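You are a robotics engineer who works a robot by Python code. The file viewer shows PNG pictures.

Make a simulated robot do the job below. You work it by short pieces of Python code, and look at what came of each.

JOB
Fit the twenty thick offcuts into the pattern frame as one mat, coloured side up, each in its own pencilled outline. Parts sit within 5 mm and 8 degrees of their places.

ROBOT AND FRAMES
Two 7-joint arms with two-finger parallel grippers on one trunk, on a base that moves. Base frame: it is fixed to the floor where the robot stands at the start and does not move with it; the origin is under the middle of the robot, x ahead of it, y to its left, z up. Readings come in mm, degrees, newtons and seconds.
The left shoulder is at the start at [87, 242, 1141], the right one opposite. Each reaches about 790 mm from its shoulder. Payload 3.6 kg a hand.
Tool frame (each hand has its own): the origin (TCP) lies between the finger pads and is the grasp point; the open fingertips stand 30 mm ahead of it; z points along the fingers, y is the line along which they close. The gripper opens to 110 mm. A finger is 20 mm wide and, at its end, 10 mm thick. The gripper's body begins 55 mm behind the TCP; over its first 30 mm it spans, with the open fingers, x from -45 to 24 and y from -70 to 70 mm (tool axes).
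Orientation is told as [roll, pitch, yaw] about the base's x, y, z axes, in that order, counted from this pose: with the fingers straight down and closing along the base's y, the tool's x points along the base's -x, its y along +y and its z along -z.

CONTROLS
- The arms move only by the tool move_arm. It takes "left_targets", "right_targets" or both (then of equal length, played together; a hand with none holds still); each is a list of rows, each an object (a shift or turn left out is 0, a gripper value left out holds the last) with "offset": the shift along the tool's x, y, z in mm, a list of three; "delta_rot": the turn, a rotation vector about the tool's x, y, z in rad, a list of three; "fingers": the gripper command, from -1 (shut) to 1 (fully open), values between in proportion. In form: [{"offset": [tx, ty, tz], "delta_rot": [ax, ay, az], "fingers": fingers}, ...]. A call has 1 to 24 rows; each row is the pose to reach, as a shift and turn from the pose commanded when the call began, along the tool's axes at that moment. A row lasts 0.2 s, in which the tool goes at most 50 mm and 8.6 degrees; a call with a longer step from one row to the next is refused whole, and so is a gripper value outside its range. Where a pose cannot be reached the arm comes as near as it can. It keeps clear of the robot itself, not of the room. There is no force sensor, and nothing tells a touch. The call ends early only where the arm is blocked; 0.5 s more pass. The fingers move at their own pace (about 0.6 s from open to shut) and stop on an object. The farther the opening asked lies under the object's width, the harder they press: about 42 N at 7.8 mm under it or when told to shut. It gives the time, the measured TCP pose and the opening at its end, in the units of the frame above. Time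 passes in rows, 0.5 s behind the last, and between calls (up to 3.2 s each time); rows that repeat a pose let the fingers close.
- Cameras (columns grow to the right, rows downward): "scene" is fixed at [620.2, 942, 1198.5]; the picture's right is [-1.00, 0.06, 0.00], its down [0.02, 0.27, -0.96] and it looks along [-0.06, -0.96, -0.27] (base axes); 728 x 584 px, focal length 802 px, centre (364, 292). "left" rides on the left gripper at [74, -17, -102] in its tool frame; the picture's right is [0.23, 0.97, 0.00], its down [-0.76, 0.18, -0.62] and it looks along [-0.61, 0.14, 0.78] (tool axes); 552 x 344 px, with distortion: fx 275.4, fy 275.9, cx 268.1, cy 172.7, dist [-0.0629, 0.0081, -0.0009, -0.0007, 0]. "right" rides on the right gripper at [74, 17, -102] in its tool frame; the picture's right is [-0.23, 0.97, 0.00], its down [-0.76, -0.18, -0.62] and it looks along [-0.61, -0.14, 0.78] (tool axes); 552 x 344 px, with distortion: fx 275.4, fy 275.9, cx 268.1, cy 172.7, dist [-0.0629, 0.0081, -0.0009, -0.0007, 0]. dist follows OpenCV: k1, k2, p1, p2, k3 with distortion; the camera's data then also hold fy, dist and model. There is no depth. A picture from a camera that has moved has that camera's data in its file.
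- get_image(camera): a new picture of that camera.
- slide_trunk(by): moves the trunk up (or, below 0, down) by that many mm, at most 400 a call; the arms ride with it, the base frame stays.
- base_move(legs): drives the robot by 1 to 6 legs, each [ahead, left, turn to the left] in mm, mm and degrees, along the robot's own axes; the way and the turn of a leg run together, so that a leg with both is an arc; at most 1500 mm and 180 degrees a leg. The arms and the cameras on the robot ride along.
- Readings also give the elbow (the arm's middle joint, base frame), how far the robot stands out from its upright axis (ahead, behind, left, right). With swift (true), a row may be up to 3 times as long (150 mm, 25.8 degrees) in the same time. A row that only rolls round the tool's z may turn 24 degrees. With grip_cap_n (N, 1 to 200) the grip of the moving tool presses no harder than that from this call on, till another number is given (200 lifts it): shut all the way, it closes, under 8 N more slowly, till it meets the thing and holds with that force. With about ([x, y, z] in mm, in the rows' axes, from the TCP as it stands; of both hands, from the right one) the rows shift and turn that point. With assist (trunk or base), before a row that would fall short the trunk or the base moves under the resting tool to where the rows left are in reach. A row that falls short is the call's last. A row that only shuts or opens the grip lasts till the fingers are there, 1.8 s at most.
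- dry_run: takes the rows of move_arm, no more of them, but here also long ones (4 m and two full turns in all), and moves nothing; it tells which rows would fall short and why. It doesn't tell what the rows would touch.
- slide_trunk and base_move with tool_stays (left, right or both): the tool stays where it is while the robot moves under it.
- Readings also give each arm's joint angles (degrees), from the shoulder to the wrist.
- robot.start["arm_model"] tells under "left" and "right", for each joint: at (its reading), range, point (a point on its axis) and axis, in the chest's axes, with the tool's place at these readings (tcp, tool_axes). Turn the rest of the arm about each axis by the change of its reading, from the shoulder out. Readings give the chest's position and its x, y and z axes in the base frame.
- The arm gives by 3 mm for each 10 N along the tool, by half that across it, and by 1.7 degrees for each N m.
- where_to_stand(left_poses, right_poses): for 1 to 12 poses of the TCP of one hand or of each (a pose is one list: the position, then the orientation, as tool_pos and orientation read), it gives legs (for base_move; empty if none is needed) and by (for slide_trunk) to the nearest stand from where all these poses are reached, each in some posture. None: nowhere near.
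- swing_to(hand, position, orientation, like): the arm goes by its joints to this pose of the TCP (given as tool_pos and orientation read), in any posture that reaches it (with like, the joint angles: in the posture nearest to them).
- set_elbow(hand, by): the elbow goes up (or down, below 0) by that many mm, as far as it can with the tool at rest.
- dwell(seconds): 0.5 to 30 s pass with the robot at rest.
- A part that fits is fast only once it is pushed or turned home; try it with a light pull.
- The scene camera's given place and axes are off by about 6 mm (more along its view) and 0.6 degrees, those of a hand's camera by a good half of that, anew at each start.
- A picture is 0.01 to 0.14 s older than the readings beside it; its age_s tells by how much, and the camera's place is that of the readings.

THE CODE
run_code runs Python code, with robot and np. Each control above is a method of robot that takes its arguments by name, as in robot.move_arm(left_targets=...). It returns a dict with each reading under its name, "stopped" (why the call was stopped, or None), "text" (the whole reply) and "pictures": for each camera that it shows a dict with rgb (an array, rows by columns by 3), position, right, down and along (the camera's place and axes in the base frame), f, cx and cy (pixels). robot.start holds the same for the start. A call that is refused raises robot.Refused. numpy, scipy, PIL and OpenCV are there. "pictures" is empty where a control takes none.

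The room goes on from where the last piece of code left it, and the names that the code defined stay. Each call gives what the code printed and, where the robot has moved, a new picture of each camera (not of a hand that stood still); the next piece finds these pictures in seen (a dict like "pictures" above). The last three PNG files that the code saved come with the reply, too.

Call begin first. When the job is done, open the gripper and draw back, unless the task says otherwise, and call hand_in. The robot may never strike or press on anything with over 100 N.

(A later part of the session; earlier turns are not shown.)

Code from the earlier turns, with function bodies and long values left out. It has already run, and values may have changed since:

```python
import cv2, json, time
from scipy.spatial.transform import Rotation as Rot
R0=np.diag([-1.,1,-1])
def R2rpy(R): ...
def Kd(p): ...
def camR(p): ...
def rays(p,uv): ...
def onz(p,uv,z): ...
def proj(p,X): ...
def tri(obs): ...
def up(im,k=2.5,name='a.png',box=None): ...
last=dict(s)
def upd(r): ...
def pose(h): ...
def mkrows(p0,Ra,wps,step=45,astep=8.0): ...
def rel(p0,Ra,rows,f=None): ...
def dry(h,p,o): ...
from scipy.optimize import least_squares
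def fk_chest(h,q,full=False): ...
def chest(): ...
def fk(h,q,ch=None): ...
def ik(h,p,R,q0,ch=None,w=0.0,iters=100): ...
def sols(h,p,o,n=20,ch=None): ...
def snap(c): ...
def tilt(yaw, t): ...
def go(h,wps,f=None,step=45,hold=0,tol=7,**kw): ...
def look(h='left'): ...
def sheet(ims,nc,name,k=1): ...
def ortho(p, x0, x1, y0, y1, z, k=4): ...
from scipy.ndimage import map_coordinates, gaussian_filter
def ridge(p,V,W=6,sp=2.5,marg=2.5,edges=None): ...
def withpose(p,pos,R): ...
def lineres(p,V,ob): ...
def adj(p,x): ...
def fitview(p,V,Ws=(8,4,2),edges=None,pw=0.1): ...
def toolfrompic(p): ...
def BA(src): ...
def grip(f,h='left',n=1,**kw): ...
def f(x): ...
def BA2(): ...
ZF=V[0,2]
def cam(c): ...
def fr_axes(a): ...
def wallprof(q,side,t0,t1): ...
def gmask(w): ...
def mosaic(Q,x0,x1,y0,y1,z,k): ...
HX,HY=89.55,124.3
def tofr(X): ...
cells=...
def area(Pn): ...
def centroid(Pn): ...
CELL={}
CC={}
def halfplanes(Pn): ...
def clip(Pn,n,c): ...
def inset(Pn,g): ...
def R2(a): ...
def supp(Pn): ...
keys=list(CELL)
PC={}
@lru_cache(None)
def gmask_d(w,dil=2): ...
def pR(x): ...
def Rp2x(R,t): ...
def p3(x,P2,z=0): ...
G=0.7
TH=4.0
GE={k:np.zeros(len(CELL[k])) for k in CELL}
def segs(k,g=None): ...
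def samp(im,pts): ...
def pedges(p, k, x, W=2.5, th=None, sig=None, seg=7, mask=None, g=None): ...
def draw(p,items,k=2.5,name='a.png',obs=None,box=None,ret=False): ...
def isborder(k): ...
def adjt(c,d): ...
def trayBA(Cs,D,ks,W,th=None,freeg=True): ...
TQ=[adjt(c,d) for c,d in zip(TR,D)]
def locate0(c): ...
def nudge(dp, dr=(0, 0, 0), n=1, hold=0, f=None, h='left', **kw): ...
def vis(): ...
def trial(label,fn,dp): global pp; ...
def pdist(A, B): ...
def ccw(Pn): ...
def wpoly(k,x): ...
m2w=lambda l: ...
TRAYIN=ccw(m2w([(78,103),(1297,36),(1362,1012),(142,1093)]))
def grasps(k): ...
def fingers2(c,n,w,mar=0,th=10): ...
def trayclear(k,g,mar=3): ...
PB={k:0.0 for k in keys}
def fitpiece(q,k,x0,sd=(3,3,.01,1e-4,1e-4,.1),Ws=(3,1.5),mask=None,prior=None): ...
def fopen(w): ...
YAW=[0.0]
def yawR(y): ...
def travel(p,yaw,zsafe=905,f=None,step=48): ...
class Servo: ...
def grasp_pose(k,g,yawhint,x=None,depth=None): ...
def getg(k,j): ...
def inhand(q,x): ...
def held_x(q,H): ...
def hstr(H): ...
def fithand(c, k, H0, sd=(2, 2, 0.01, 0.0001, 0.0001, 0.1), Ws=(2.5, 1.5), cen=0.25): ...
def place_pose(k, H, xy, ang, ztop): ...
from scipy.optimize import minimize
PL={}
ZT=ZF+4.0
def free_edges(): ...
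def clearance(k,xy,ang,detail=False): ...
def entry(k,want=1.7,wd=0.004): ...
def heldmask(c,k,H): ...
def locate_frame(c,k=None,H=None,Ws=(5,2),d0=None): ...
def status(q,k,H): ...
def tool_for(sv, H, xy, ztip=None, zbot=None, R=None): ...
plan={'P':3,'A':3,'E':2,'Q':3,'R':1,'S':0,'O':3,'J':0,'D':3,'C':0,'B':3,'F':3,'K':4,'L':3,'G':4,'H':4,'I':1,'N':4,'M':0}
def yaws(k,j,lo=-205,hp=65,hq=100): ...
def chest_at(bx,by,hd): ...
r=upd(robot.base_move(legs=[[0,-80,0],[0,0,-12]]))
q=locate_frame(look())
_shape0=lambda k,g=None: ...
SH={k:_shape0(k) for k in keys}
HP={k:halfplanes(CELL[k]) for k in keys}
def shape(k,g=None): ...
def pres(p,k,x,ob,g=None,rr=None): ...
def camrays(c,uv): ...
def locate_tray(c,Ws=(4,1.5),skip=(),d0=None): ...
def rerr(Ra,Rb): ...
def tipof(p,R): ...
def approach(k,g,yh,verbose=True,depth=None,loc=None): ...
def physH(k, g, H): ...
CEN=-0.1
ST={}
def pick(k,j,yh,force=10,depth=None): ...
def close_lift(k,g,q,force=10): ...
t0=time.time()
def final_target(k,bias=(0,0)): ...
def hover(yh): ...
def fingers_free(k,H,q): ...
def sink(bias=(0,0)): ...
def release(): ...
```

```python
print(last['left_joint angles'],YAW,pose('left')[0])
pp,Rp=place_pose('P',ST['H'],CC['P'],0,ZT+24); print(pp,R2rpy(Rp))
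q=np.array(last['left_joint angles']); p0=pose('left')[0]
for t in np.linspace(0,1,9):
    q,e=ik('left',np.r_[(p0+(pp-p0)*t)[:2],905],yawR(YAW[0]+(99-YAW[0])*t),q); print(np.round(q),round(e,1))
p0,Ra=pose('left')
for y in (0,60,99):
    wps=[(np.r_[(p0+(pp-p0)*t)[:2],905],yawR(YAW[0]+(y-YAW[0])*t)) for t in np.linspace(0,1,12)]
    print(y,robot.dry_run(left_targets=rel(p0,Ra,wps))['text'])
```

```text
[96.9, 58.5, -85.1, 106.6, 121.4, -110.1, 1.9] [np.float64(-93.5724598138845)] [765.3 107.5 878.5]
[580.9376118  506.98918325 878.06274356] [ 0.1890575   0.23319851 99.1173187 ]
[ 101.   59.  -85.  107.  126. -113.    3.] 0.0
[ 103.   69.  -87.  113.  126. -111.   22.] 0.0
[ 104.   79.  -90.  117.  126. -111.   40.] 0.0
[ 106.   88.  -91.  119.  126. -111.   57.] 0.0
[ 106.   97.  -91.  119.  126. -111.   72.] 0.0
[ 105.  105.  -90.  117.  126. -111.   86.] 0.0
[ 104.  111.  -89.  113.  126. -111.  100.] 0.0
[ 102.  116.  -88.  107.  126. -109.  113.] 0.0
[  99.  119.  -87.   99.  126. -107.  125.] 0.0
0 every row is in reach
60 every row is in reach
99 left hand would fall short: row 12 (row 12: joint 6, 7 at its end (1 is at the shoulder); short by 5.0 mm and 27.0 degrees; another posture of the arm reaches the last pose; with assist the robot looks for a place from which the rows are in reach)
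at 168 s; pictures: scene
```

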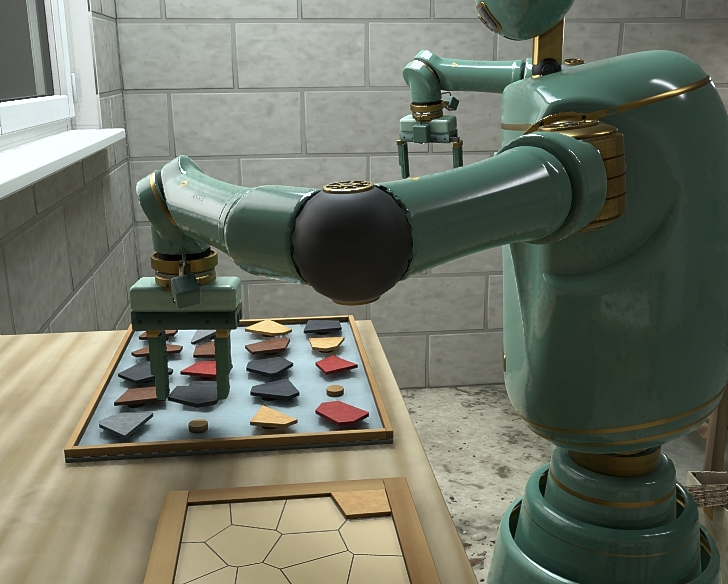

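```python
def rel(p0,Ra,rows,f=None):
    out=[]; prev=np.zeros(3)
    for p,R in rows:
        rv=Rot.from_matrix(Ra.T@R).as_rotvec(); a=np.linalg.norm(rv)
        if a>1e-6: rv=min((rv*(1+m*2*np.pi/a) for m in(-1,0,1)),key=lambda v:np.linalg.norm(v-prev))
        prev=rv
        d={'offset':[float(x) for x in Ra.T@(p-p0)],'delta_rot':[float(x) for x in rv]}
        if f is not None: d['fingers']=float(f)
        out.append(d)
    return out
def travel(p,yaw,zsafe=905,f=None,step=48,check=True):
    p0,Ra=pose('left'); y0=YAW[0]; p=np.array(p,float); wps=[]
    a=np.r_[p0[:2],max(p0[2],zsafe)]; b=np.r_[p[:2],max(p[2],zsafe)]
    if a[2]>p0[2]+1: wps.append((a,yawR(y0),25))
    n=int(max(1,np.ceil(abs(yaw-y0)/7.9),np.ceil(np.linalg.norm(b-a)/(step-.1))))
    wps+=[(a+(b-a)*i/n,yawR(y0+(yaw-y0)*i/n)) for i in range(1,n+1)]
    if b[2]>p[2]+1: wps.append((p,yawR(yaw),20))
    rows=mkrows(p0,Ra,wps,49,8.3)
    if check:
        sub=rows[::max(1,-(-len(rows)//20))]+[rows[-1]]
        t=robot.dry_run(left_targets=rel(p0,Ra,sub))['text']
        if 'every row' not in t: raise RuntimeError(t)
    rows=rows+[rows[-1]]
    while rows:
        m=len(rows) if len(rows)<=20 else -(-len(rows)//(-(-len(rows)//20))); ch,rows=rows[:m],rows[m:]; p0,Ra=pose('left')
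        r=upd(robot.move_arm(left_targets=rel(p0,Ra,ch,f)))
        e=np.linalg.norm(pose('left')[0]-ch[-1][0]); YAW[0]=y0=y0+(R2rpy(pose('left')[1])[2]-y0+180)%360-180
        if r['stopped'] or e>8: raise RuntimeError('short %s %s'%(e,r['text'][:300]))
    YAW[0]=yaw
hover(99); sink(); release(); print(last['left_joint angles'])
```

```text
entry [ 1.31 -1.16] -0.00 {'near': 1.64, 'left': 1.64}
 hand xy [-4.76 -1.71] depth 1.68 tilt [-0.19 -0.23] yaw -99.17 19 0.20 dx 0.13
  dxy [ 0.67 -0.29] ang -0.21 bottom-top 5.36 tip-top 7.69 tilt [0.2 0. ] clr {'near': 1.01, 'left': 0.63} | n 88 mad 0.02 sd [0.06 0.08 0.15]
  dxy [ 0.76 -0.44] ang -0.22 bottom-top 1.97 tip-top 4.30 tilt [0.1 0. ] clr {'near': 1.09, 'left': 0.78} | n 84 mad 0.02 sd [0.06 0.08 0.16]
  dxy [ 0.23 -1.55] ang -0.22 bottom-top 1.78 tip-top 4.11 tilt [ 0.2 -0. ] clr {'near': 0.5, 'left': 1.85} | n 86 mad 0.02 sd [0.06 0.08 0.16]
  dxy [ 0.32 -1.6 ] ang -0.21 bottom-top 2.37 tip-top 4.70 tilt [ 0.2 -0. ] clr {'near': 0.58, 'left': 1.91} | n 87 mad 0.02 sd [0.06 0.08 0.16]
 in dxy [ 0.67 -0.57] ang -0.23 bottom-top -1.37 tip-top 0.97 tilt [0.1 0. ] clr {'near': 0.99, 'left': 0.89} | n 86 mad 0.02 sd [0.05 0.07 0.15]
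 sl dxy [0.21 0.38] ang -0.23 bottom-top -0.12 tip-top 2.21 tilt [ 0.2 -0. ] clr {'near': 0.59, 'left': -0.08} | n 82 mad 0.02 sd [0.06 0.08 0.17]
 placed P [0.79 0.45] ang 0.27 13 0.06 {'near': 1.12, 'left': -0.11} vs held [0.58 0.07]
[99.4, 117.8, -91.4, 98.6, 123.1, -102.0, 123.2]
at 182 s; pictures: scene, left, a.png
```

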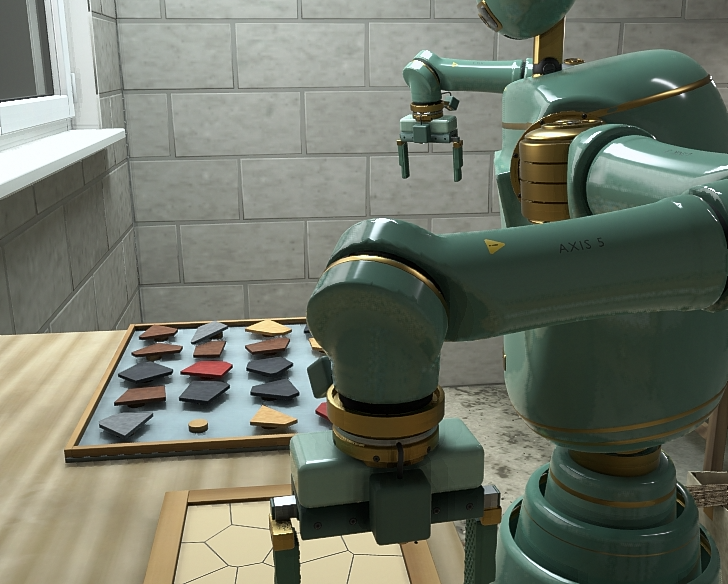

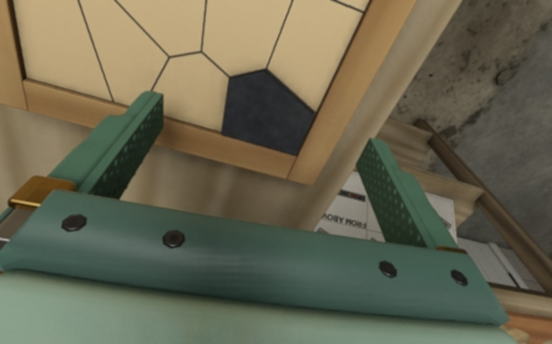

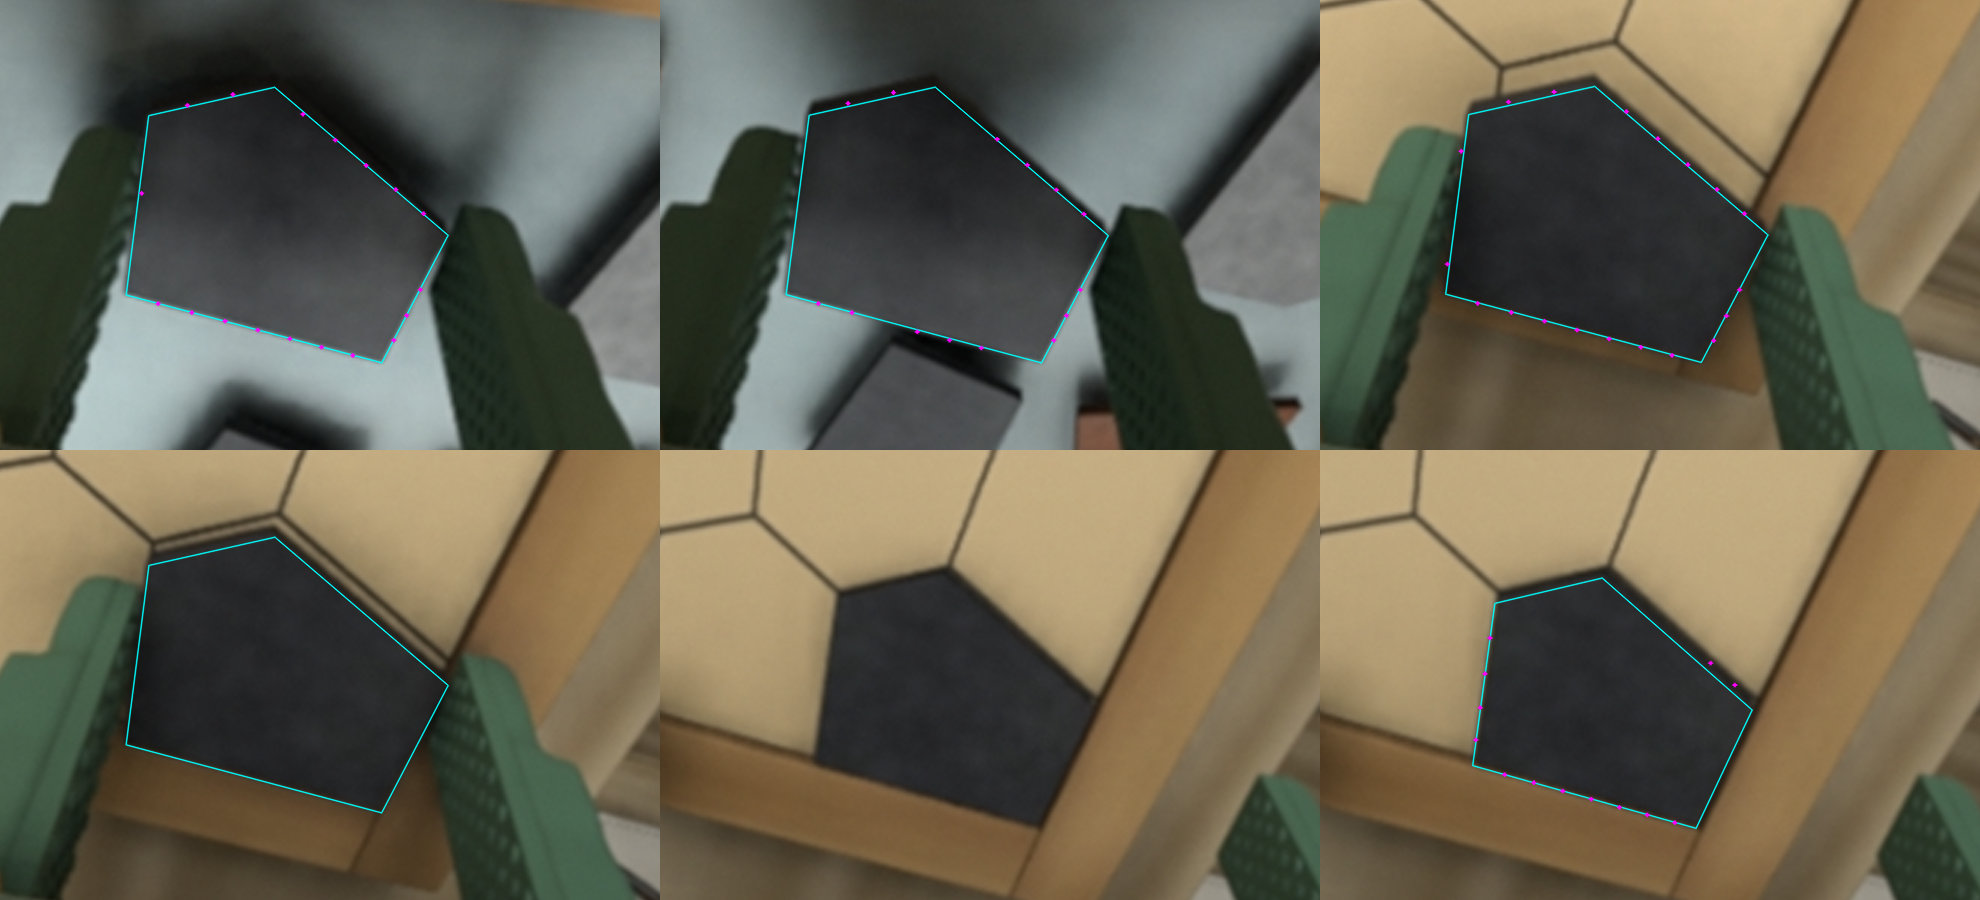

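```python
EOWN={}
for k_,l in cells.items():
    for j_,(a,b) in enumerate(zip(l,l[1:]+l[:1])): EOWN.setdefault(frozenset((a,b)),[]).append((k_,j_))
NB={k_:[next((o for o,_ in EOWN[frozenset((a,b))] if o!=k_),None) for a,b in zip(l,l[1:]+l[:1])] for k_,l in cells.items()}
DARK=set('OPRGIA')
def clean(q,k,x,ob):
    if len(ob)==0: return ob
    j=ob[:,0].astype(int); n=HP[k][0][j]@R2(x[5]).T; r=rays(q,ob[:,3:5]); hid=TH*(r[:,:2]*n).sum(1)/np.abs(r[:,2])
    free=np.array([NB[k][i] is not None and NB[k][i] not in PL for i in j])
    ok=free&(hid>1.5)
    if k not in DARK: ok|=(hid<-1.2)&free
    return ob[ok]
def fitplaced(Qs,k,xp,sd=(.4,.4,.008)):
    x=xp.copy(); sd=np.array(sd); mk=lambda z:xp+np.r_[z[:2]*sd[:2],0,0,0,z[2]*sd[2]]; z=np.zeros(3)
    for W in(2.5,1.5):
        O=[(q,clean(q,k,x,pedges(q,k,x,W))) for q in Qs]
        r=least_squares(lambda z:np.concatenate([(pres(q,k,mk(z),ob)-PB[k])/0.2 for q,ob in O]+[z]),z,loss='soft_l1',f_scale=1.5); z=r.x; x=mk(z)
    return x,O,(np.median(np.abs(r.fun[:-3]))*0.2 if len(r.fun)>3 else 0)
def sink(bias=(0,0)):
    k,H,sv,q=ST['k'],ST['H'],ST['sv'],ST['q']; exy,ea=ST['entry']
    zt=ZT+0.6
    if fingers_free(k,H,q): zt=ZF+0.8+TH-(30-H[1][2])
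    sv.to(tool_for(sv,H,exy,ztip=zt),step=10); c=look(); q=locate_frame(c,k,H); sv.obs(q); print(' in',status(q,k,H))
    ST['q']=q; ST['zt']=zt
    if held_x(q,H)[2]-TH-ZT>-0.7:
        sv.to(tool_for(sv,H,exy,ztip=zt),step=10); c=look(); q=locate_frame(c,k,H); sv.obs(q); print(' in',status(q,k,H)); ST['q']=q
    if held_x(q,H)[2]-TH-ZT>-0.5 or np.abs(held_x(q,H)[3:5]).max()>0.02: raise RuntimeError('did not go in')
    slide(bias)
def slide(bias=(0,0)):
    k,H,sv,q,zt=ST['k'],ST['H'],ST['sv'],ST['q'],ST['zt']
    fxy,fa_=final_target(k,bias)
    for i in range(4):
        d=tool_for(sv,H,fxy,ztip=zt)-sv.m; tz=tipof(q['vp'],q['vR'])[2]-zt
        if np.linalg.norm(d[:2])<0.3 and abs(d[2])<0.3 and -0.6<tz<0.7: break
        sv.to(tool_for(sv,H,fxy,ztip=zt)); q=locate_frame(look(),k,H); sv.obs(q); print(' sl',status(q,k,H))
    ST['q']=q; ST['ims'].append(draw(q,[(k,held_x(q,H))],3,box=(170,60,390,210),ret=True))
def release():
    k,H,q=ST['k'],ST['H'],ST['q']
    grip(fopen(last['left_gripper_width']+4.5),n=2); q3=locate_frame(look(),k,H); ST['q3']=q3; print(' op',status(q3,k,H))
    x0=held_x(q3,H); x0[2:5]=[ZT,0,0]; PL[k]=x0
    nudge((0,0,6),n=2); nudge((0,0,19),n=2,hold=1,f=1); c=look()
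    q=locate_frame(c); x,O,mad=fitplaced([q],k,x0); ob=O[0][1]; PL[k]=x; ST['q']=q; AFTER[k]=q
    xa,oa,ma=fitpiece(q,k,x0,sd=(1,1,.01,1e-4,1e-4,.03),Ws=(2.5,1.5))
    print(' placed',k,np.round(x[:2]-CC[k],2),'ang %.2f'%np.degrees(x[5]),len(ob),'%.2f'%mad,clearance(k,x[:2],x[5],True),'| all edges',np.round(xa[:2]-CC[k],2),'%.2f'%np.degrees(xa[5]),len(oa),'%.2f'%ma)
    ST['ims']+=[draw(q,[],3,box=(170,30,390,180),ret=True),draw(q,list(PL.items()),3,box=(170,30,390,180),ret=True,obs=ob[:,3:5])]
    sheet(ST['ims'],3,'a.png')
AFTER={}
x0=held_x(locate_frame(ST['c3'],'P',ST['H']),ST['H']); x0[2:5]=[ZT,0,0]; print(x0[:2]-CC['P'],np.degrees(x0[5])); PL['P']=x0
# height of the tray's rim
print(tri([(TQ[5],(1608-1104,274-260)),(TQ[11],(1558-1104,934-780))]))
g=getg('A',3); print(trayclear('A',g,4.5))
up(TQ[6]['rgb'],5,'b.png',(20,40,240,180))
```

```text
[0.40589274 0.39746324] 0.30199869359950454
(array([547.07214433, 139.96648561, 816.87981772]), [array([ 2.1, -0.3]), array([-0.5, -1.2])])
(np.float64(-0.9011132195528262), np.float64(6.638444798021112))
at 182 s; pictures: b.png
```

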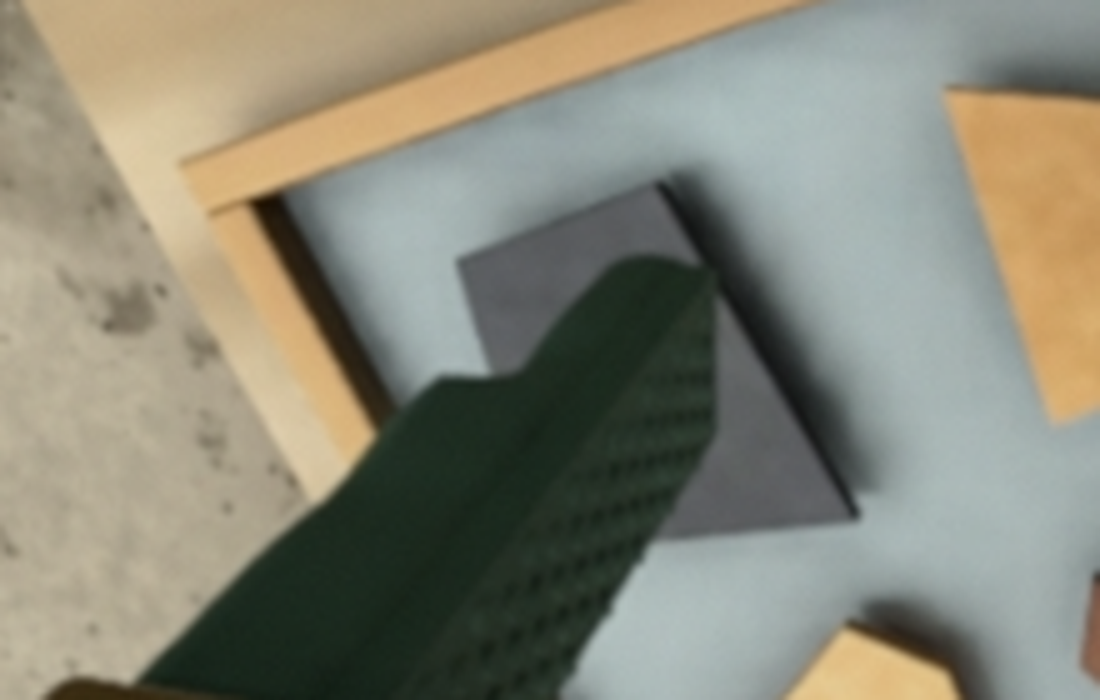

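```python
def stepedge(p,A,B,nout,W=4,sp=6,mask=None,ch=(1,0,-1),minc=25,mg=6):
    # falling edge of the colour feature along nout, on the 3D segment A-B
    im=p['rgb'].astype(np.float32)@np.array(ch,np.float32); gm=gmask_d(round(p['w'])) if mask is None else mask
    L=np.linalg.norm(B-A); e=(B-A)/L; ts=np.arange(mg,L-mg,sp); X=A+ts[:,None]*e; cz=(X-p['position'])@camR(p)
    X=X[(cz[:,2]>30)&(np.abs(cz[:,0]/cz[:,2])<1.15)&(np.abs(cz[:,1]/cz[:,2])<0.75)]; out=[]
    if not len(X): return np.zeros((0,2))
    uv=proj(p,X); d=proj(p,X+e)-uv; d/=np.linalg.norm(d,axis=1,keepdims=True); n=np.c_[-d[:,1],d[:,0]]; n*=np.sign(((proj(p,X+nout)-uv)*n).sum(1))[:,None]
    ss=np.arange(-W-2,W+2.01,.25)
    for u,nn,dd in zip(uv,n,d):
        pts=u+ss[:,None,None]*nn+np.arange(-2,2.1)[None,:,None]*dd
        if pts[...,0].min()<1 or pts[...,0].max()>550 or pts[...,1].min()<1 or pts[...,1].max()>342: continue
        if gm[np.round(pts[...,1]).astype(int),np.round(pts[...,0]).astype(int)].any(): continue
        pr=map_coordinates(im,[pts[...,1],pts[...,0]],order=1).mean(1); gr=pr[:-4]-pr[4:]; sc=ss[2:-2]
        j=np.argmax(gr[6:-6])+6
        if j in(6,len(gr)-7) or pr[j+2-8]-pr[j+2+8]<minc: continue
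        w=np.clip(gr[j-6:j+7]-0.5*gr[j],0,None); out.append(u+nn*(w@sc[j-6:j+7])/w.sum())
    return np.array(out).reshape(-1,2)
TRC=np.c_[TRAYIN,np.full(4,817.)]
def rimobs(p,W):
    out=[]
    for i in range(4):
        A,B=TRC[i],TRC[(i+1)%4]; e=(B-A)/np.linalg.norm(B-A); ob=stepedge(p,A,B,np.array([-e[1],e[0],0]),W,sp=8,ch=(1,0,-0.6),mg=12)
        if len(ob): out.append((i,ob))
    return out
def rimres(p,C,i,ob,rr=None):
    A,B=C[i],C[(i+1)%4]; e=(B-A)/np.linalg.norm(B-A); nrm=np.cross(e,A-p['position']); nrm/=np.linalg.norm(nrm)
    r=rays(p,ob) if rr is None else rr
    return (r@nrm)*275*0.7
for W in(6,2):
    O=[(q,i,ob) for q in TQ for i,ob in rimobs(q,W)]
    def mkC(x): return np.c_[TRC[:,:2]+x[:8].reshape(4,2),x[8]+x[9]*(TRC[:,1]+50)/1000+x[10]*(TRC[:,0]-730)/1000]
    r=least_squares(lambda x:np.r_[np.concatenate([rimres(q,mkC(x),i,ob) for q,i,ob in O]),(x[9]+2.2)/1,(x[10]-1.5)/1],np.r_[np.zeros(8),817,0,0],loss='soft_l1',f_scale=.25); TRC=mkC(r.x)
    print(np.round(TRC,1),len(r.fun),np.median(np.abs(r.fun)),r.x[8:])
print([(i,len(ob),round(float(np.median(rimres(q,TRC,i,ob))),2)) for q,i,ob in O])
TRAYIN=TRC[:,:2].copy()
print([(k,np.round(trayclear(k,getg(k,j),4.5),1).tolist()) for k,j in plan.items() if k not in PL])
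```

```text
[[ 554.5  133.9  816.7]
 [ 582.  -277.3  817.5]
 [ 912.8 -255.3  818. ]
 [ 886.6  154.8  817.1]] 413 0.05618728350103069 [817.28903551  -1.97894283   1.57838171]
[[ 554.5  133.9  816.7]
 [ 582.  -277.3  817.5]
 [ 912.8 -255.3  818. ]
 [ 886.6  154.8  817.1]] 431 0.05788148237728372 [817.29790122  -1.96741334   1.57457453]
[(3, 23, 0.02), (3, 23, 0.09), (2, 27, -0.02), (3, 16, 0.0), (1, 2, -0.0), (2, 13, -0.03), (3, 18, -0.11), (3, 22, -0.02), (0, 44, -0.07), (3, 18, -0.06), (0, 20, 0.09), (1, 3, 0.16), (2, 4, 0.11), (1, 14, -0.08), (2, 13, -0.0), (1, 17, 0.04), (2, 35, 0.04), (0, 12, 0.1), (2, 20, -0.11), (0, 14, -0.01), (2, 16, 0.09), (0, 14, 0.01), (2, 12, 0.03), (3, 29, 0.02)]
[('A', [-0.2, 6.6]), ('E', [81.2, 10.2]), ('Q', [13.4, 0.8]), ('R', [83.0, 5.4]), ('S', [113.4, 8.4]), ('O', [13.8, 20.0]), ('J', [5.7, 15.7]), ('D', [16.7, 12.0]), ('C', [6.0, 13.9]), ('B', [13.8, 23.9]), ('F', [33.6, 18.8]), ('K', [34.4, 14.7]), ('L', [7.1, 28.3]), ('G', [87.8, 9.9]), ('H', [5.0, 7.1]), ('I', [91.5, 18.2]), ('N', [88.1, 14.6]), ('M', [36.1, 6.3])]
at 182 s; pictures: none, as the robot has not moved
```

```python
def locate_tray(c,Ws=(4,1.5),skip=(),d0=None):
    d=np.array([0,0,0,-0.5,0,0.]) if d0 is None else d0.copy(); dm=np.array([0,0,0,-0.6,-0.3,0.])
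    for W in Ws:
        q=adjt(c,d); O=[(k,pedges(q,k,PC[k]['x'],W)) for k in PC if not PC[k].get('gone') and k not in skip and not PC[k].get('unsure')]; O=[(k,ob,camrays(c,ob[:,3:5])) for k,ob in O if len(ob)]
        OR=[(i,ob,camrays(c,ob)) for i,ob in rimobs(q,W+0.5)]
        def f(d):
            q=adjt(c,d); Rq=camR(q)
            return np.concatenate([(pres(q,k,PC[k]['x'],ob,rr=rc@Rq.T)-PB[k])/0.2 for k,ob,rc in O]+[rimres(q,TRC,i,ob,rc@Rq.T)/0.3 for i,ob,rc in OR]+[(d-dm)/np.array([.8,.8,.7,.4,.4,.4])])
        r=least_squares(f,d,loss='soft_l1',f_scale=1.2); d=r.x
    q=adjt(c,d); q['d']=d; q['n']=len(r.fun)-6; q['ks']=''.join(o[0] for o in O)+''.join(str(o[0]) for o in OR); q['sd']=np.sqrt(np.diag(np.linalg.inv(r.jac.T@r.jac)))[:3]; q['mad']=np.median(np.abs(r.fun[:-6]))*0.2 if q['n'] else 0
    return q
def do(k,j,y1,y2,bias=(0,0)):
    pick(k,j,y1); hover(y2); sink(bias); release(); print(last['left_joint angles'],last['time_s'])
do('A',3,-97,3)
```

```text
Traceback (most recent call last):
  File "code56", line 15, in <module>
    do('A',3,-97,3)
    ~~^^^^^^^^^^^^^
  File "code56", line 14, in do
    pick(k,j,y1); hover(y2); sink(bias); release(); print(last['left_joint angles'],last['time_s'])
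    ~~~~^^^^^^^^
  File "code50", line 51, in pick
    travel(pg+[0,0,25],y,f=fopen(g['w']+9))
    ~~~~~~^^^^^^^^^^^^^^^^^^^^^^^^^^^^^^^^^
  File "code53", line 29, in travel
    if r['stopped'] or e>8: raise RuntimeError('short %s %s'%(e,r['text'][:300]))
                            ^^^^^^^^^^^^^^^^^^^^^^^^^^^^^^^^^^^^^^^^^^^^^^^^^^^^^
RuntimeError: short 68.40383931376917 time_s: 185.0
left_tool_pos: [599.6, 167.7, 905.3]
left_orientation: [0.2, 0.4, 7.2]
left_gripper_width: 65.1
left_joint angles: [97.0, 86.5, -82.0, 143.8, 127.2, -111.3, 112.7]
left_elbow: [472.7, 426.3, 1089.8]
left hand out of reach, approached as far as the arm can: row 13 (row 13: joint 4 at it
at 185 s; pictures: scene, left
```

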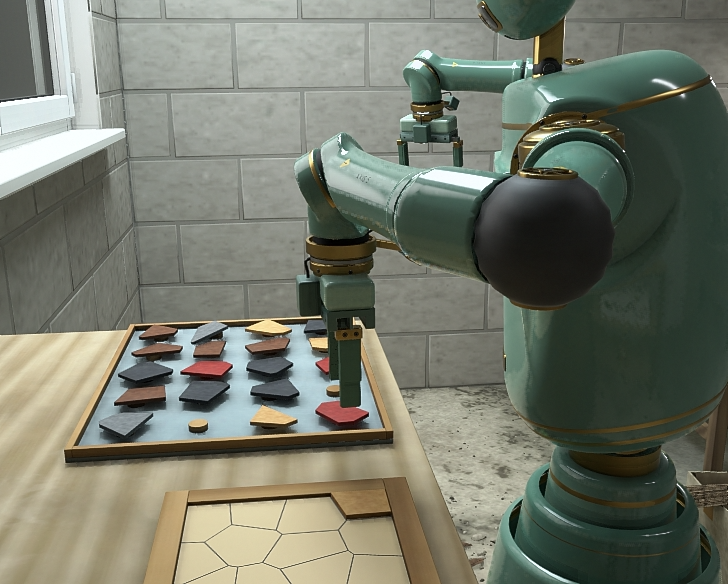

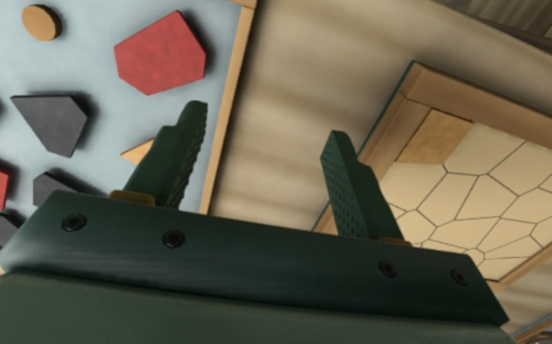

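```python
def travel(p,yaw,zsafe=905,f=None,step=45,check=True):
    p0,Ra=pose('left'); y0=YAW[0]; p=np.array(p,float); wps=[]
    a=np.r_[p0[:2],max(p0[2],zsafe)]; b=np.r_[p[:2],max(p[2],zsafe)]
    if a[2]>p0[2]+1: wps.append((a,yawR(y0),25))
    ch_,C=chest(); sh=(ch_+C@[19.3,241.7,0])[:2]
    ra,rb=np.linalg.norm(a[:2]-sh),np.linalg.norm(b[:2]-sh); aa,ab=np.arctan2(*(a[:2]-sh)[::-1]),np.arctan2(*(b[:2]-sh)[::-1])
    ts=np.linspace(0,1,200); rr=ra+(rb-ra)*ts; an=aa+(ab-aa)*ts; path=np.c_[sh+rr[:,None]*np.c_[np.cos(an),np.sin(an)],a[2]+(b[2]-a[2])*ts]
    vmax=np.linalg.norm(np.diff(path,axis=0),axis=1).max()*199
    n=int(max(1,np.ceil(abs(yaw-y0)/7.9),np.ceil(vmax/step)))
    wps+=[(np.array([np.interp(i/n,ts,path[:,m]) for m in range(3)]),yawR(y0+(yaw-y0)*i/n)) for i in range(1,n+1)]
    if b[2]>p[2]+1: wps.append((p,yawR(yaw),20))
    rows=mkrows(p0,Ra,wps,49,8.3)
    if check:
        sub=rows[::max(1,-(-len(rows)//20))]+[rows[-1]]
        t=robot.dry_run(left_targets=rel(p0,Ra,sub))['text']
        if 'every row' not in t: raise RuntimeError(t)
    rows=rows+[rows[-1]]
    while rows:
        m=len(rows) if len(rows)<=20 else -(-len(rows)//(-(-len(rows)//20))); ch,rows=rows[:m],rows[m:]; p0,Ra=pose('left')
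        r=upd(robot.move_arm(left_targets=rel(p0,Ra,ch,f)))
        e=np.linalg.norm(pose('left')[0]-ch[-1][0]); YAW[0]=y0=y0+(R2rpy(pose('left')[1])[2]-y0+180)%360-180
        if r['stopped'] or e>8: raise RuntimeError('short %s %s'%(e,r['text'][:600]))
    YAW[0]=yaw
print(YAW); go('left',[([650,170,905],yawR(YAW[0]))])
do('A',3,-97,3)
```

```text
[np.float64(7.199999999999989)]
 +7 [ 0.44 -0.98 -8.2 ] [ 0.24 -0.02  0.18] [0.09 0.08 0.17] NHKA1
 at [1.48 0.16 0.75] [ 1.6  0.7 -0.6 -0.4  0.2  0.2] [0.11 0.08 0.17] NHKA1 0.04
 at [ 0.13 -0.18  0.52] [ 1.6 -0.3  0.3 -0.8  0.2  0.2] [0.09 0.08 0.14] NHKA01 0.05
 closed w 55.4 (model 55.2) xy [-7.88  3.38] depth 2.59 tilt [0.1 0.1] yaw -3.45 [0.09 0.08 0.15] NHK01
 fit xy [-7.82  3.23] depth 2.80 tilt [0.1 0.1] yaw -3.49 22 0.09
 lifted w 55.4 xy [-7.8   3.18] depth 2.80 tilt [0.1 0.1] yaw -3.40 23 0.08
 entry [-1.17 -1.31] -0.00 {'far': 1.64, 'left': 1.64}
 hand xy [-7.72  3.23] depth 2.80 tilt [0.1 0.1] yaw -3.37 24 0.10 dx 0.09
  dxy [-2.44 -1.63] ang 0.22 bottom-top 5.84 tip-top 7.04 tilt [0.1 0.1] clr {'far': 2.84, 'left': 1.79} | n 122 mad 0.02 sd [0.06 0.05 0.15]
  dxy [-1.81 -1.62] ang 0.24 bottom-top 3.27 tip-top 4.46 tilt [0.1 0. ] clr {'far': 2.21, 'left': 1.81} | n 120 mad 0.02 sd [0.06 0.04 0.15]
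  dxy [-1.48 -0.66] ang 0.21 bottom-top 1.82 tip-top 3.02 tilt [0.1 0. ] clr {'far': 1.83, 'left': 0.89} | n 116 mad 0.02 sd [0.06 0.04 0.15]
 in dxy [-0.86 -1.36] ang 0.21 bottom-top -0.71 tip-top 0.49 tilt [0.1 0. ] clr {'far': 1.26, 'left': 1.63} | n 116 mad 0.02 sd [0.05 0.04 0.15]
 sl dxy [-0.36 -0.45] ang 0.21 bottom-top 0.65 tip-top 1.85 tilt [0.1 0. ] clr {'far': 0.7, 'left': 0.75} | n 117 mad 0.02 sd [0.06 0.04 0.15]
 sl dxy [-1.05 -0.43] ang 0.23 bottom-top 0.42 tip-top 1.61 tilt [0.1 0. ] clr {'far': 1.38, 'left': 0.68} | n 116 mad 0.02 sd [0.06 0.04 0.16]
 sl dxy [0.32 0.09] ang 0.21 bottom-top -0.38 tip-top 0.82 tilt [0.1 0.1] clr {'far': -0.01, 'left': 0.25} | n 116 mad 0.02 sd [0.05 0.04 0.15]
 op dxy [0.05 0.12] ang 0.23 bottom-top -0.14 tip-top 1.06 tilt [0.1 0.1] clr {'far': 0.25, 'left': 0.19} | n 116 mad 0.02 sd [0.06 0.04 0.16]
 placed A [0.05 0.12] ang 0.23 0 0.00 {'far': 0.25, 'left': 0.19} | all edges [0.73 1.08] 0.06 13 0.02
[78.1, 96.7, -71.6, 75.5, 125.6, -100.4, 25.5] 208.3
at 208 s; pictures: scene, left, a.png
```

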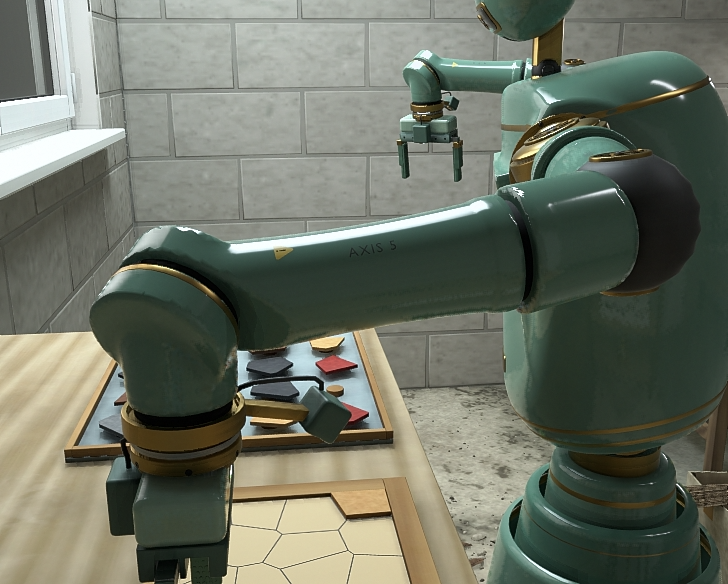

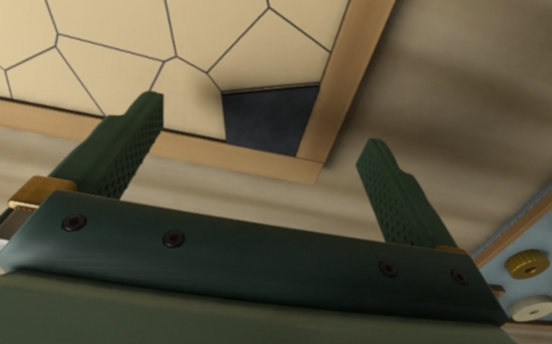

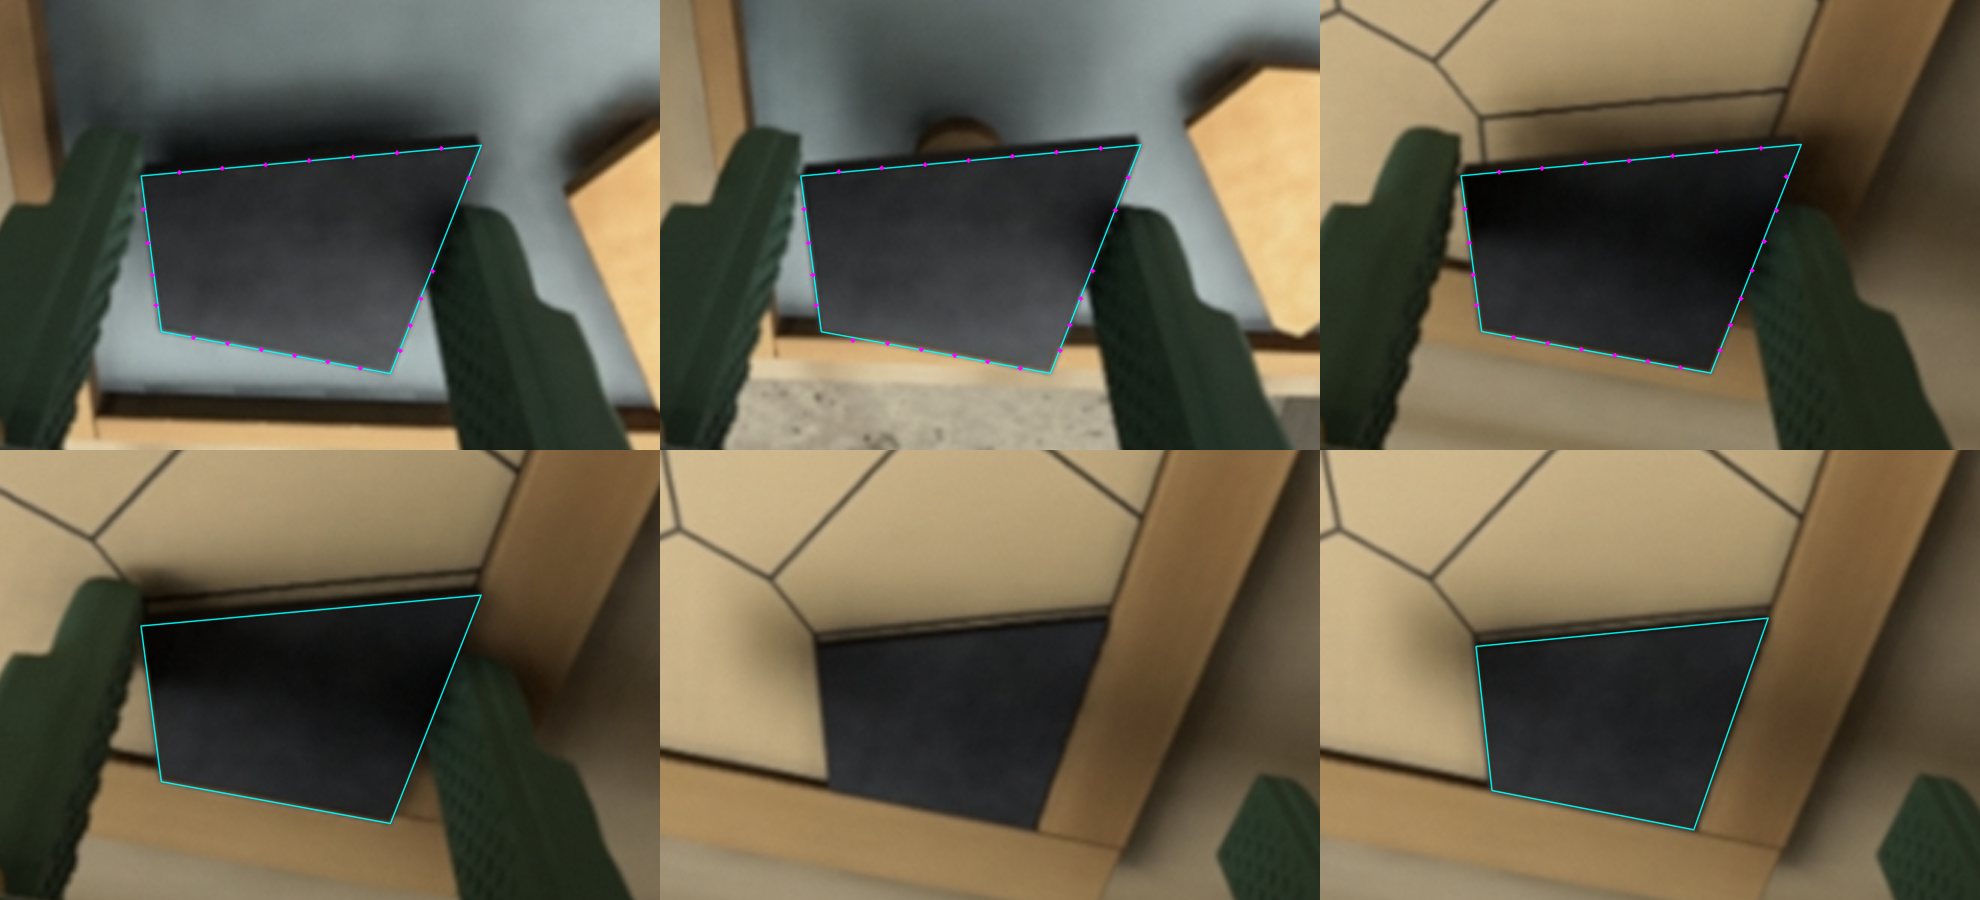

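```python
def view(xy,yaw,h=22,back=0):
    R=yawR(yaw); travel(np.r_[np.array(xy)+R[:2,0]*(-back),ZT+30+h],yaw,zsafe=ZT+30+h,f=1); return locate_frame(look())
def crop(q,xy,k=5,w=150,h=110,items=(),obs=None,z=None):
    u=proj(q,np.r_[xy,ZT if z is None else z])[0]; x0=int(np.clip(u[0]-w/2,0,552-w)); y0=int(np.clip(u[1]-h/2,0,344-h))
    return draw(q,items,k,box=(x0,y0,x0+w,y0+h),ret=True,obs=obs)
QA=[ST['q'],view(CC['A'],80),view(CC['A'],-90),view(CC['A'],-170)]
sheet([crop(q,CC['A']) for q in QA],2,'a.png')
x=PL['A'].copy(); sd=np.array([2,2,3,.1,.1,.05]); z=np.zeros(6)
for W in(4,2):
    O=[(q,pedges(q,'A',x,W)) for q in QA]
    r=least_squares(lambda z:np.concatenate([pres(q,'A',PL['A']+z*sd,ob)/0.2 for q,ob in O]+[z]),z,loss='soft_l1'); z=r.x; x=PL['A']+z*sd
print(x[:2]-CC['A'],x[2]-ZT,np.degrees(x[3:]),[q['n'] for q in QA])
```

```text
[0.28508314 0.3667479 ] 1.09389829341535 [-0.52447927 -0.32733062  0.00373184] [116, 73, 102, 166]
at 219 s; pictures: scene, left, a.png
```

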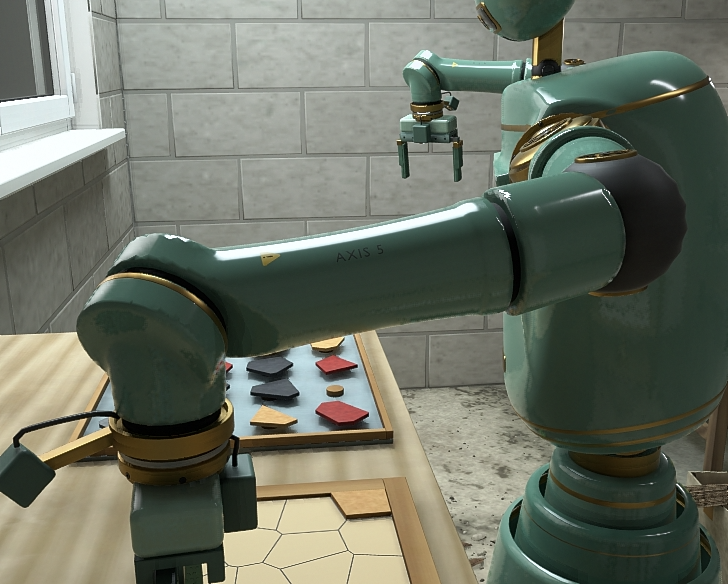

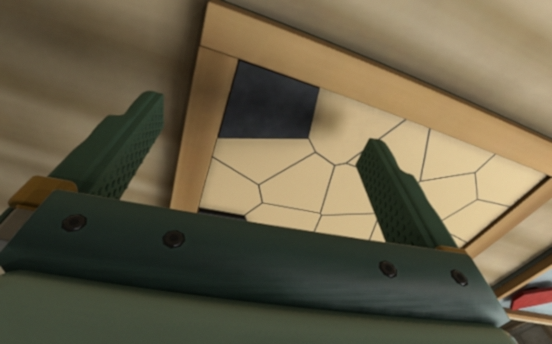

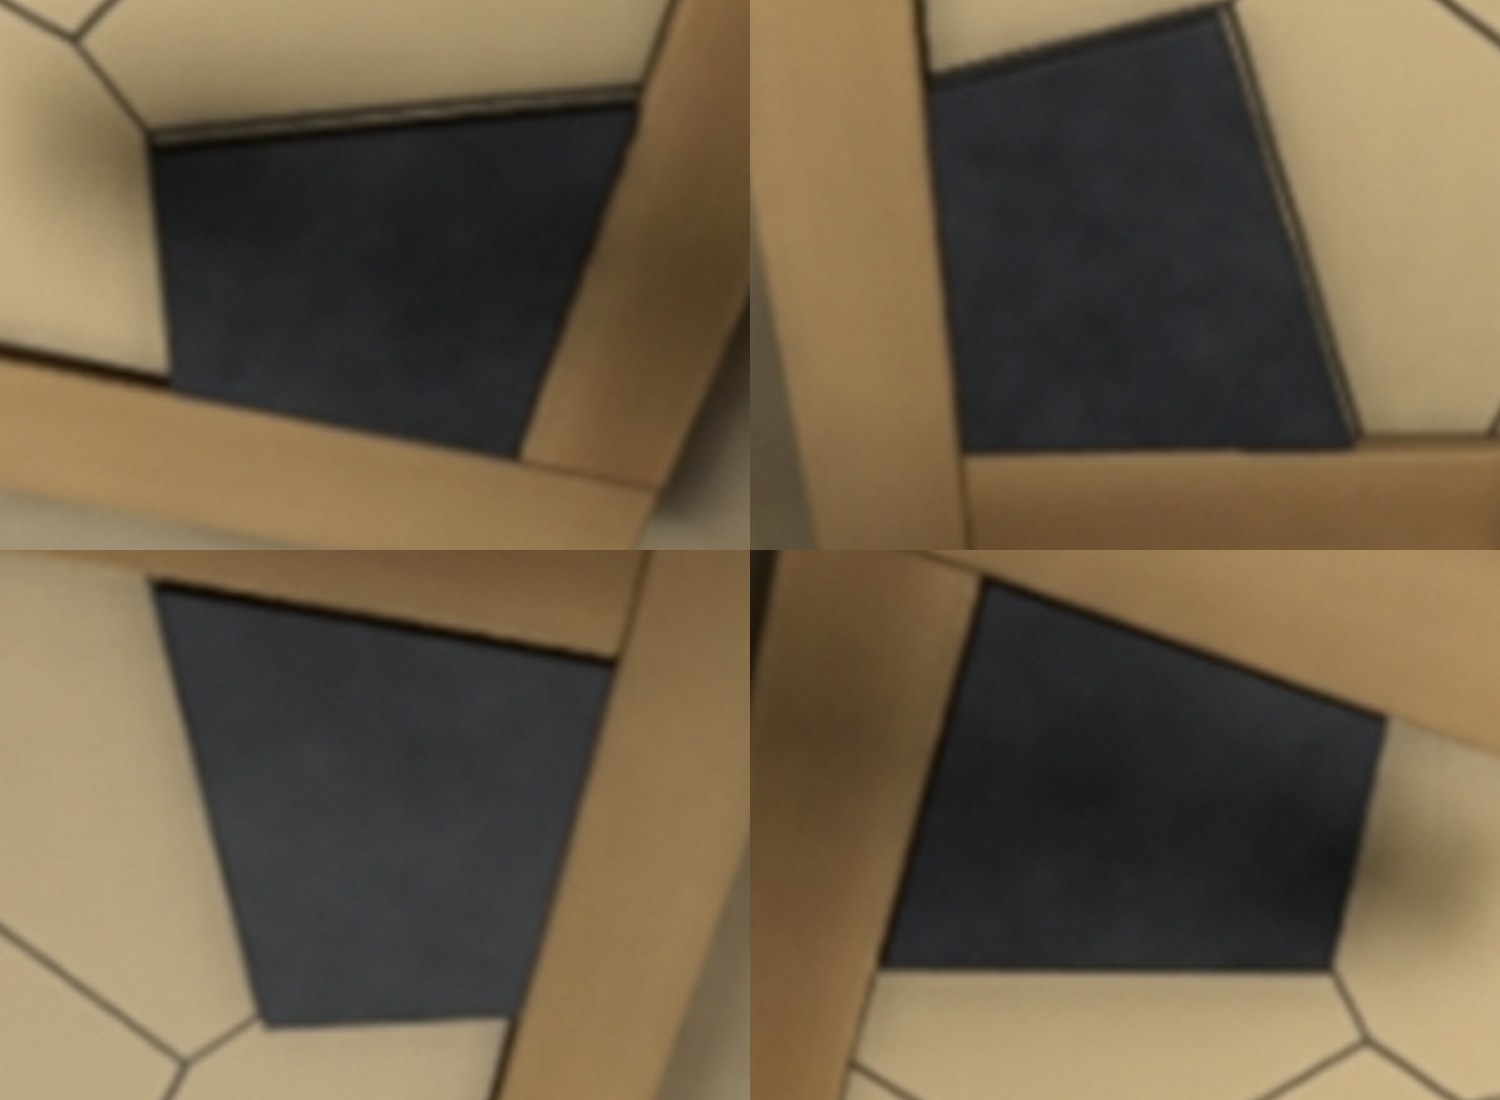

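```python
def fitfree(Qs,k,x0,sd=(2,2,3,.1,.1,.05),Ws=(3,2),cl=False,th=None):
    x=x0.copy(); sd=np.array(sd); z=np.zeros(6)
    for W in Ws:
        O=[(q,pedges(q,k,x,W,th)) for q in Qs]
        if cl: O=[(q,clean(q,k,x,ob)) for q,ob in O]
        r=least_squares(lambda z:np.concatenate([(pres(q,k,x0+z*sd,ob)-PB[k])/0.2 for q,ob in O]+[z]),z,loss='soft_l1'); z=r.x; x=x0+z*sd
    return x,O,np.median(np.abs(r.fun[:-6]))*.2
QT=[view(CC['T'],-170),view(CC['T'],-90),view(CC['T'],0),view(CC['T'],60)]
sheet([crop(q,CC['T']) for q in QT],2,'a.png')
for th_ in(4,4.5,5):
  for k,Qs in(('T',QT),('A',QA)):
    x,O,mad=fitfree(Qs,k,PL[k],th=th_); print(th_,k,np.round(x[:2]-CC[k],2),'%.2f'%(x[2]-ZT),np.round(np.degrees(x[3:]),2),'%.3f'%mad,[len(o[1]) for o in O])
```

```text
4 T [ 0.72 -0.04] 0.36 [-0.01 -0.01 -0.15] 0.071 [17, 13, 18, 21]
4 A [0.28 0.37] 1.10 [-0.54 -0.34  0.01] 0.350 [17, 13, 23, 23]
4.5 T [ 0.72 -0.02] 0.37 [-0.08  0.02 -0.11] 0.073 [17, 13, 18, 21]
4.5 A [0.26 0.27] 1.09 [-0.21 -0.41  0.02] 0.345 [17, 13, 24, 23]
5 T [ 0.72 -0.01] 0.41 [-0.2   0.06 -0.12] 0.096 [17, 12, 18, 21]
5 A [0.31 0.07] 1.00 [ 0.43 -0.43 -0.1 ] 0.314 [17, 17, 24, 22]
at 229 s; pictures: scene, left, a.png
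```

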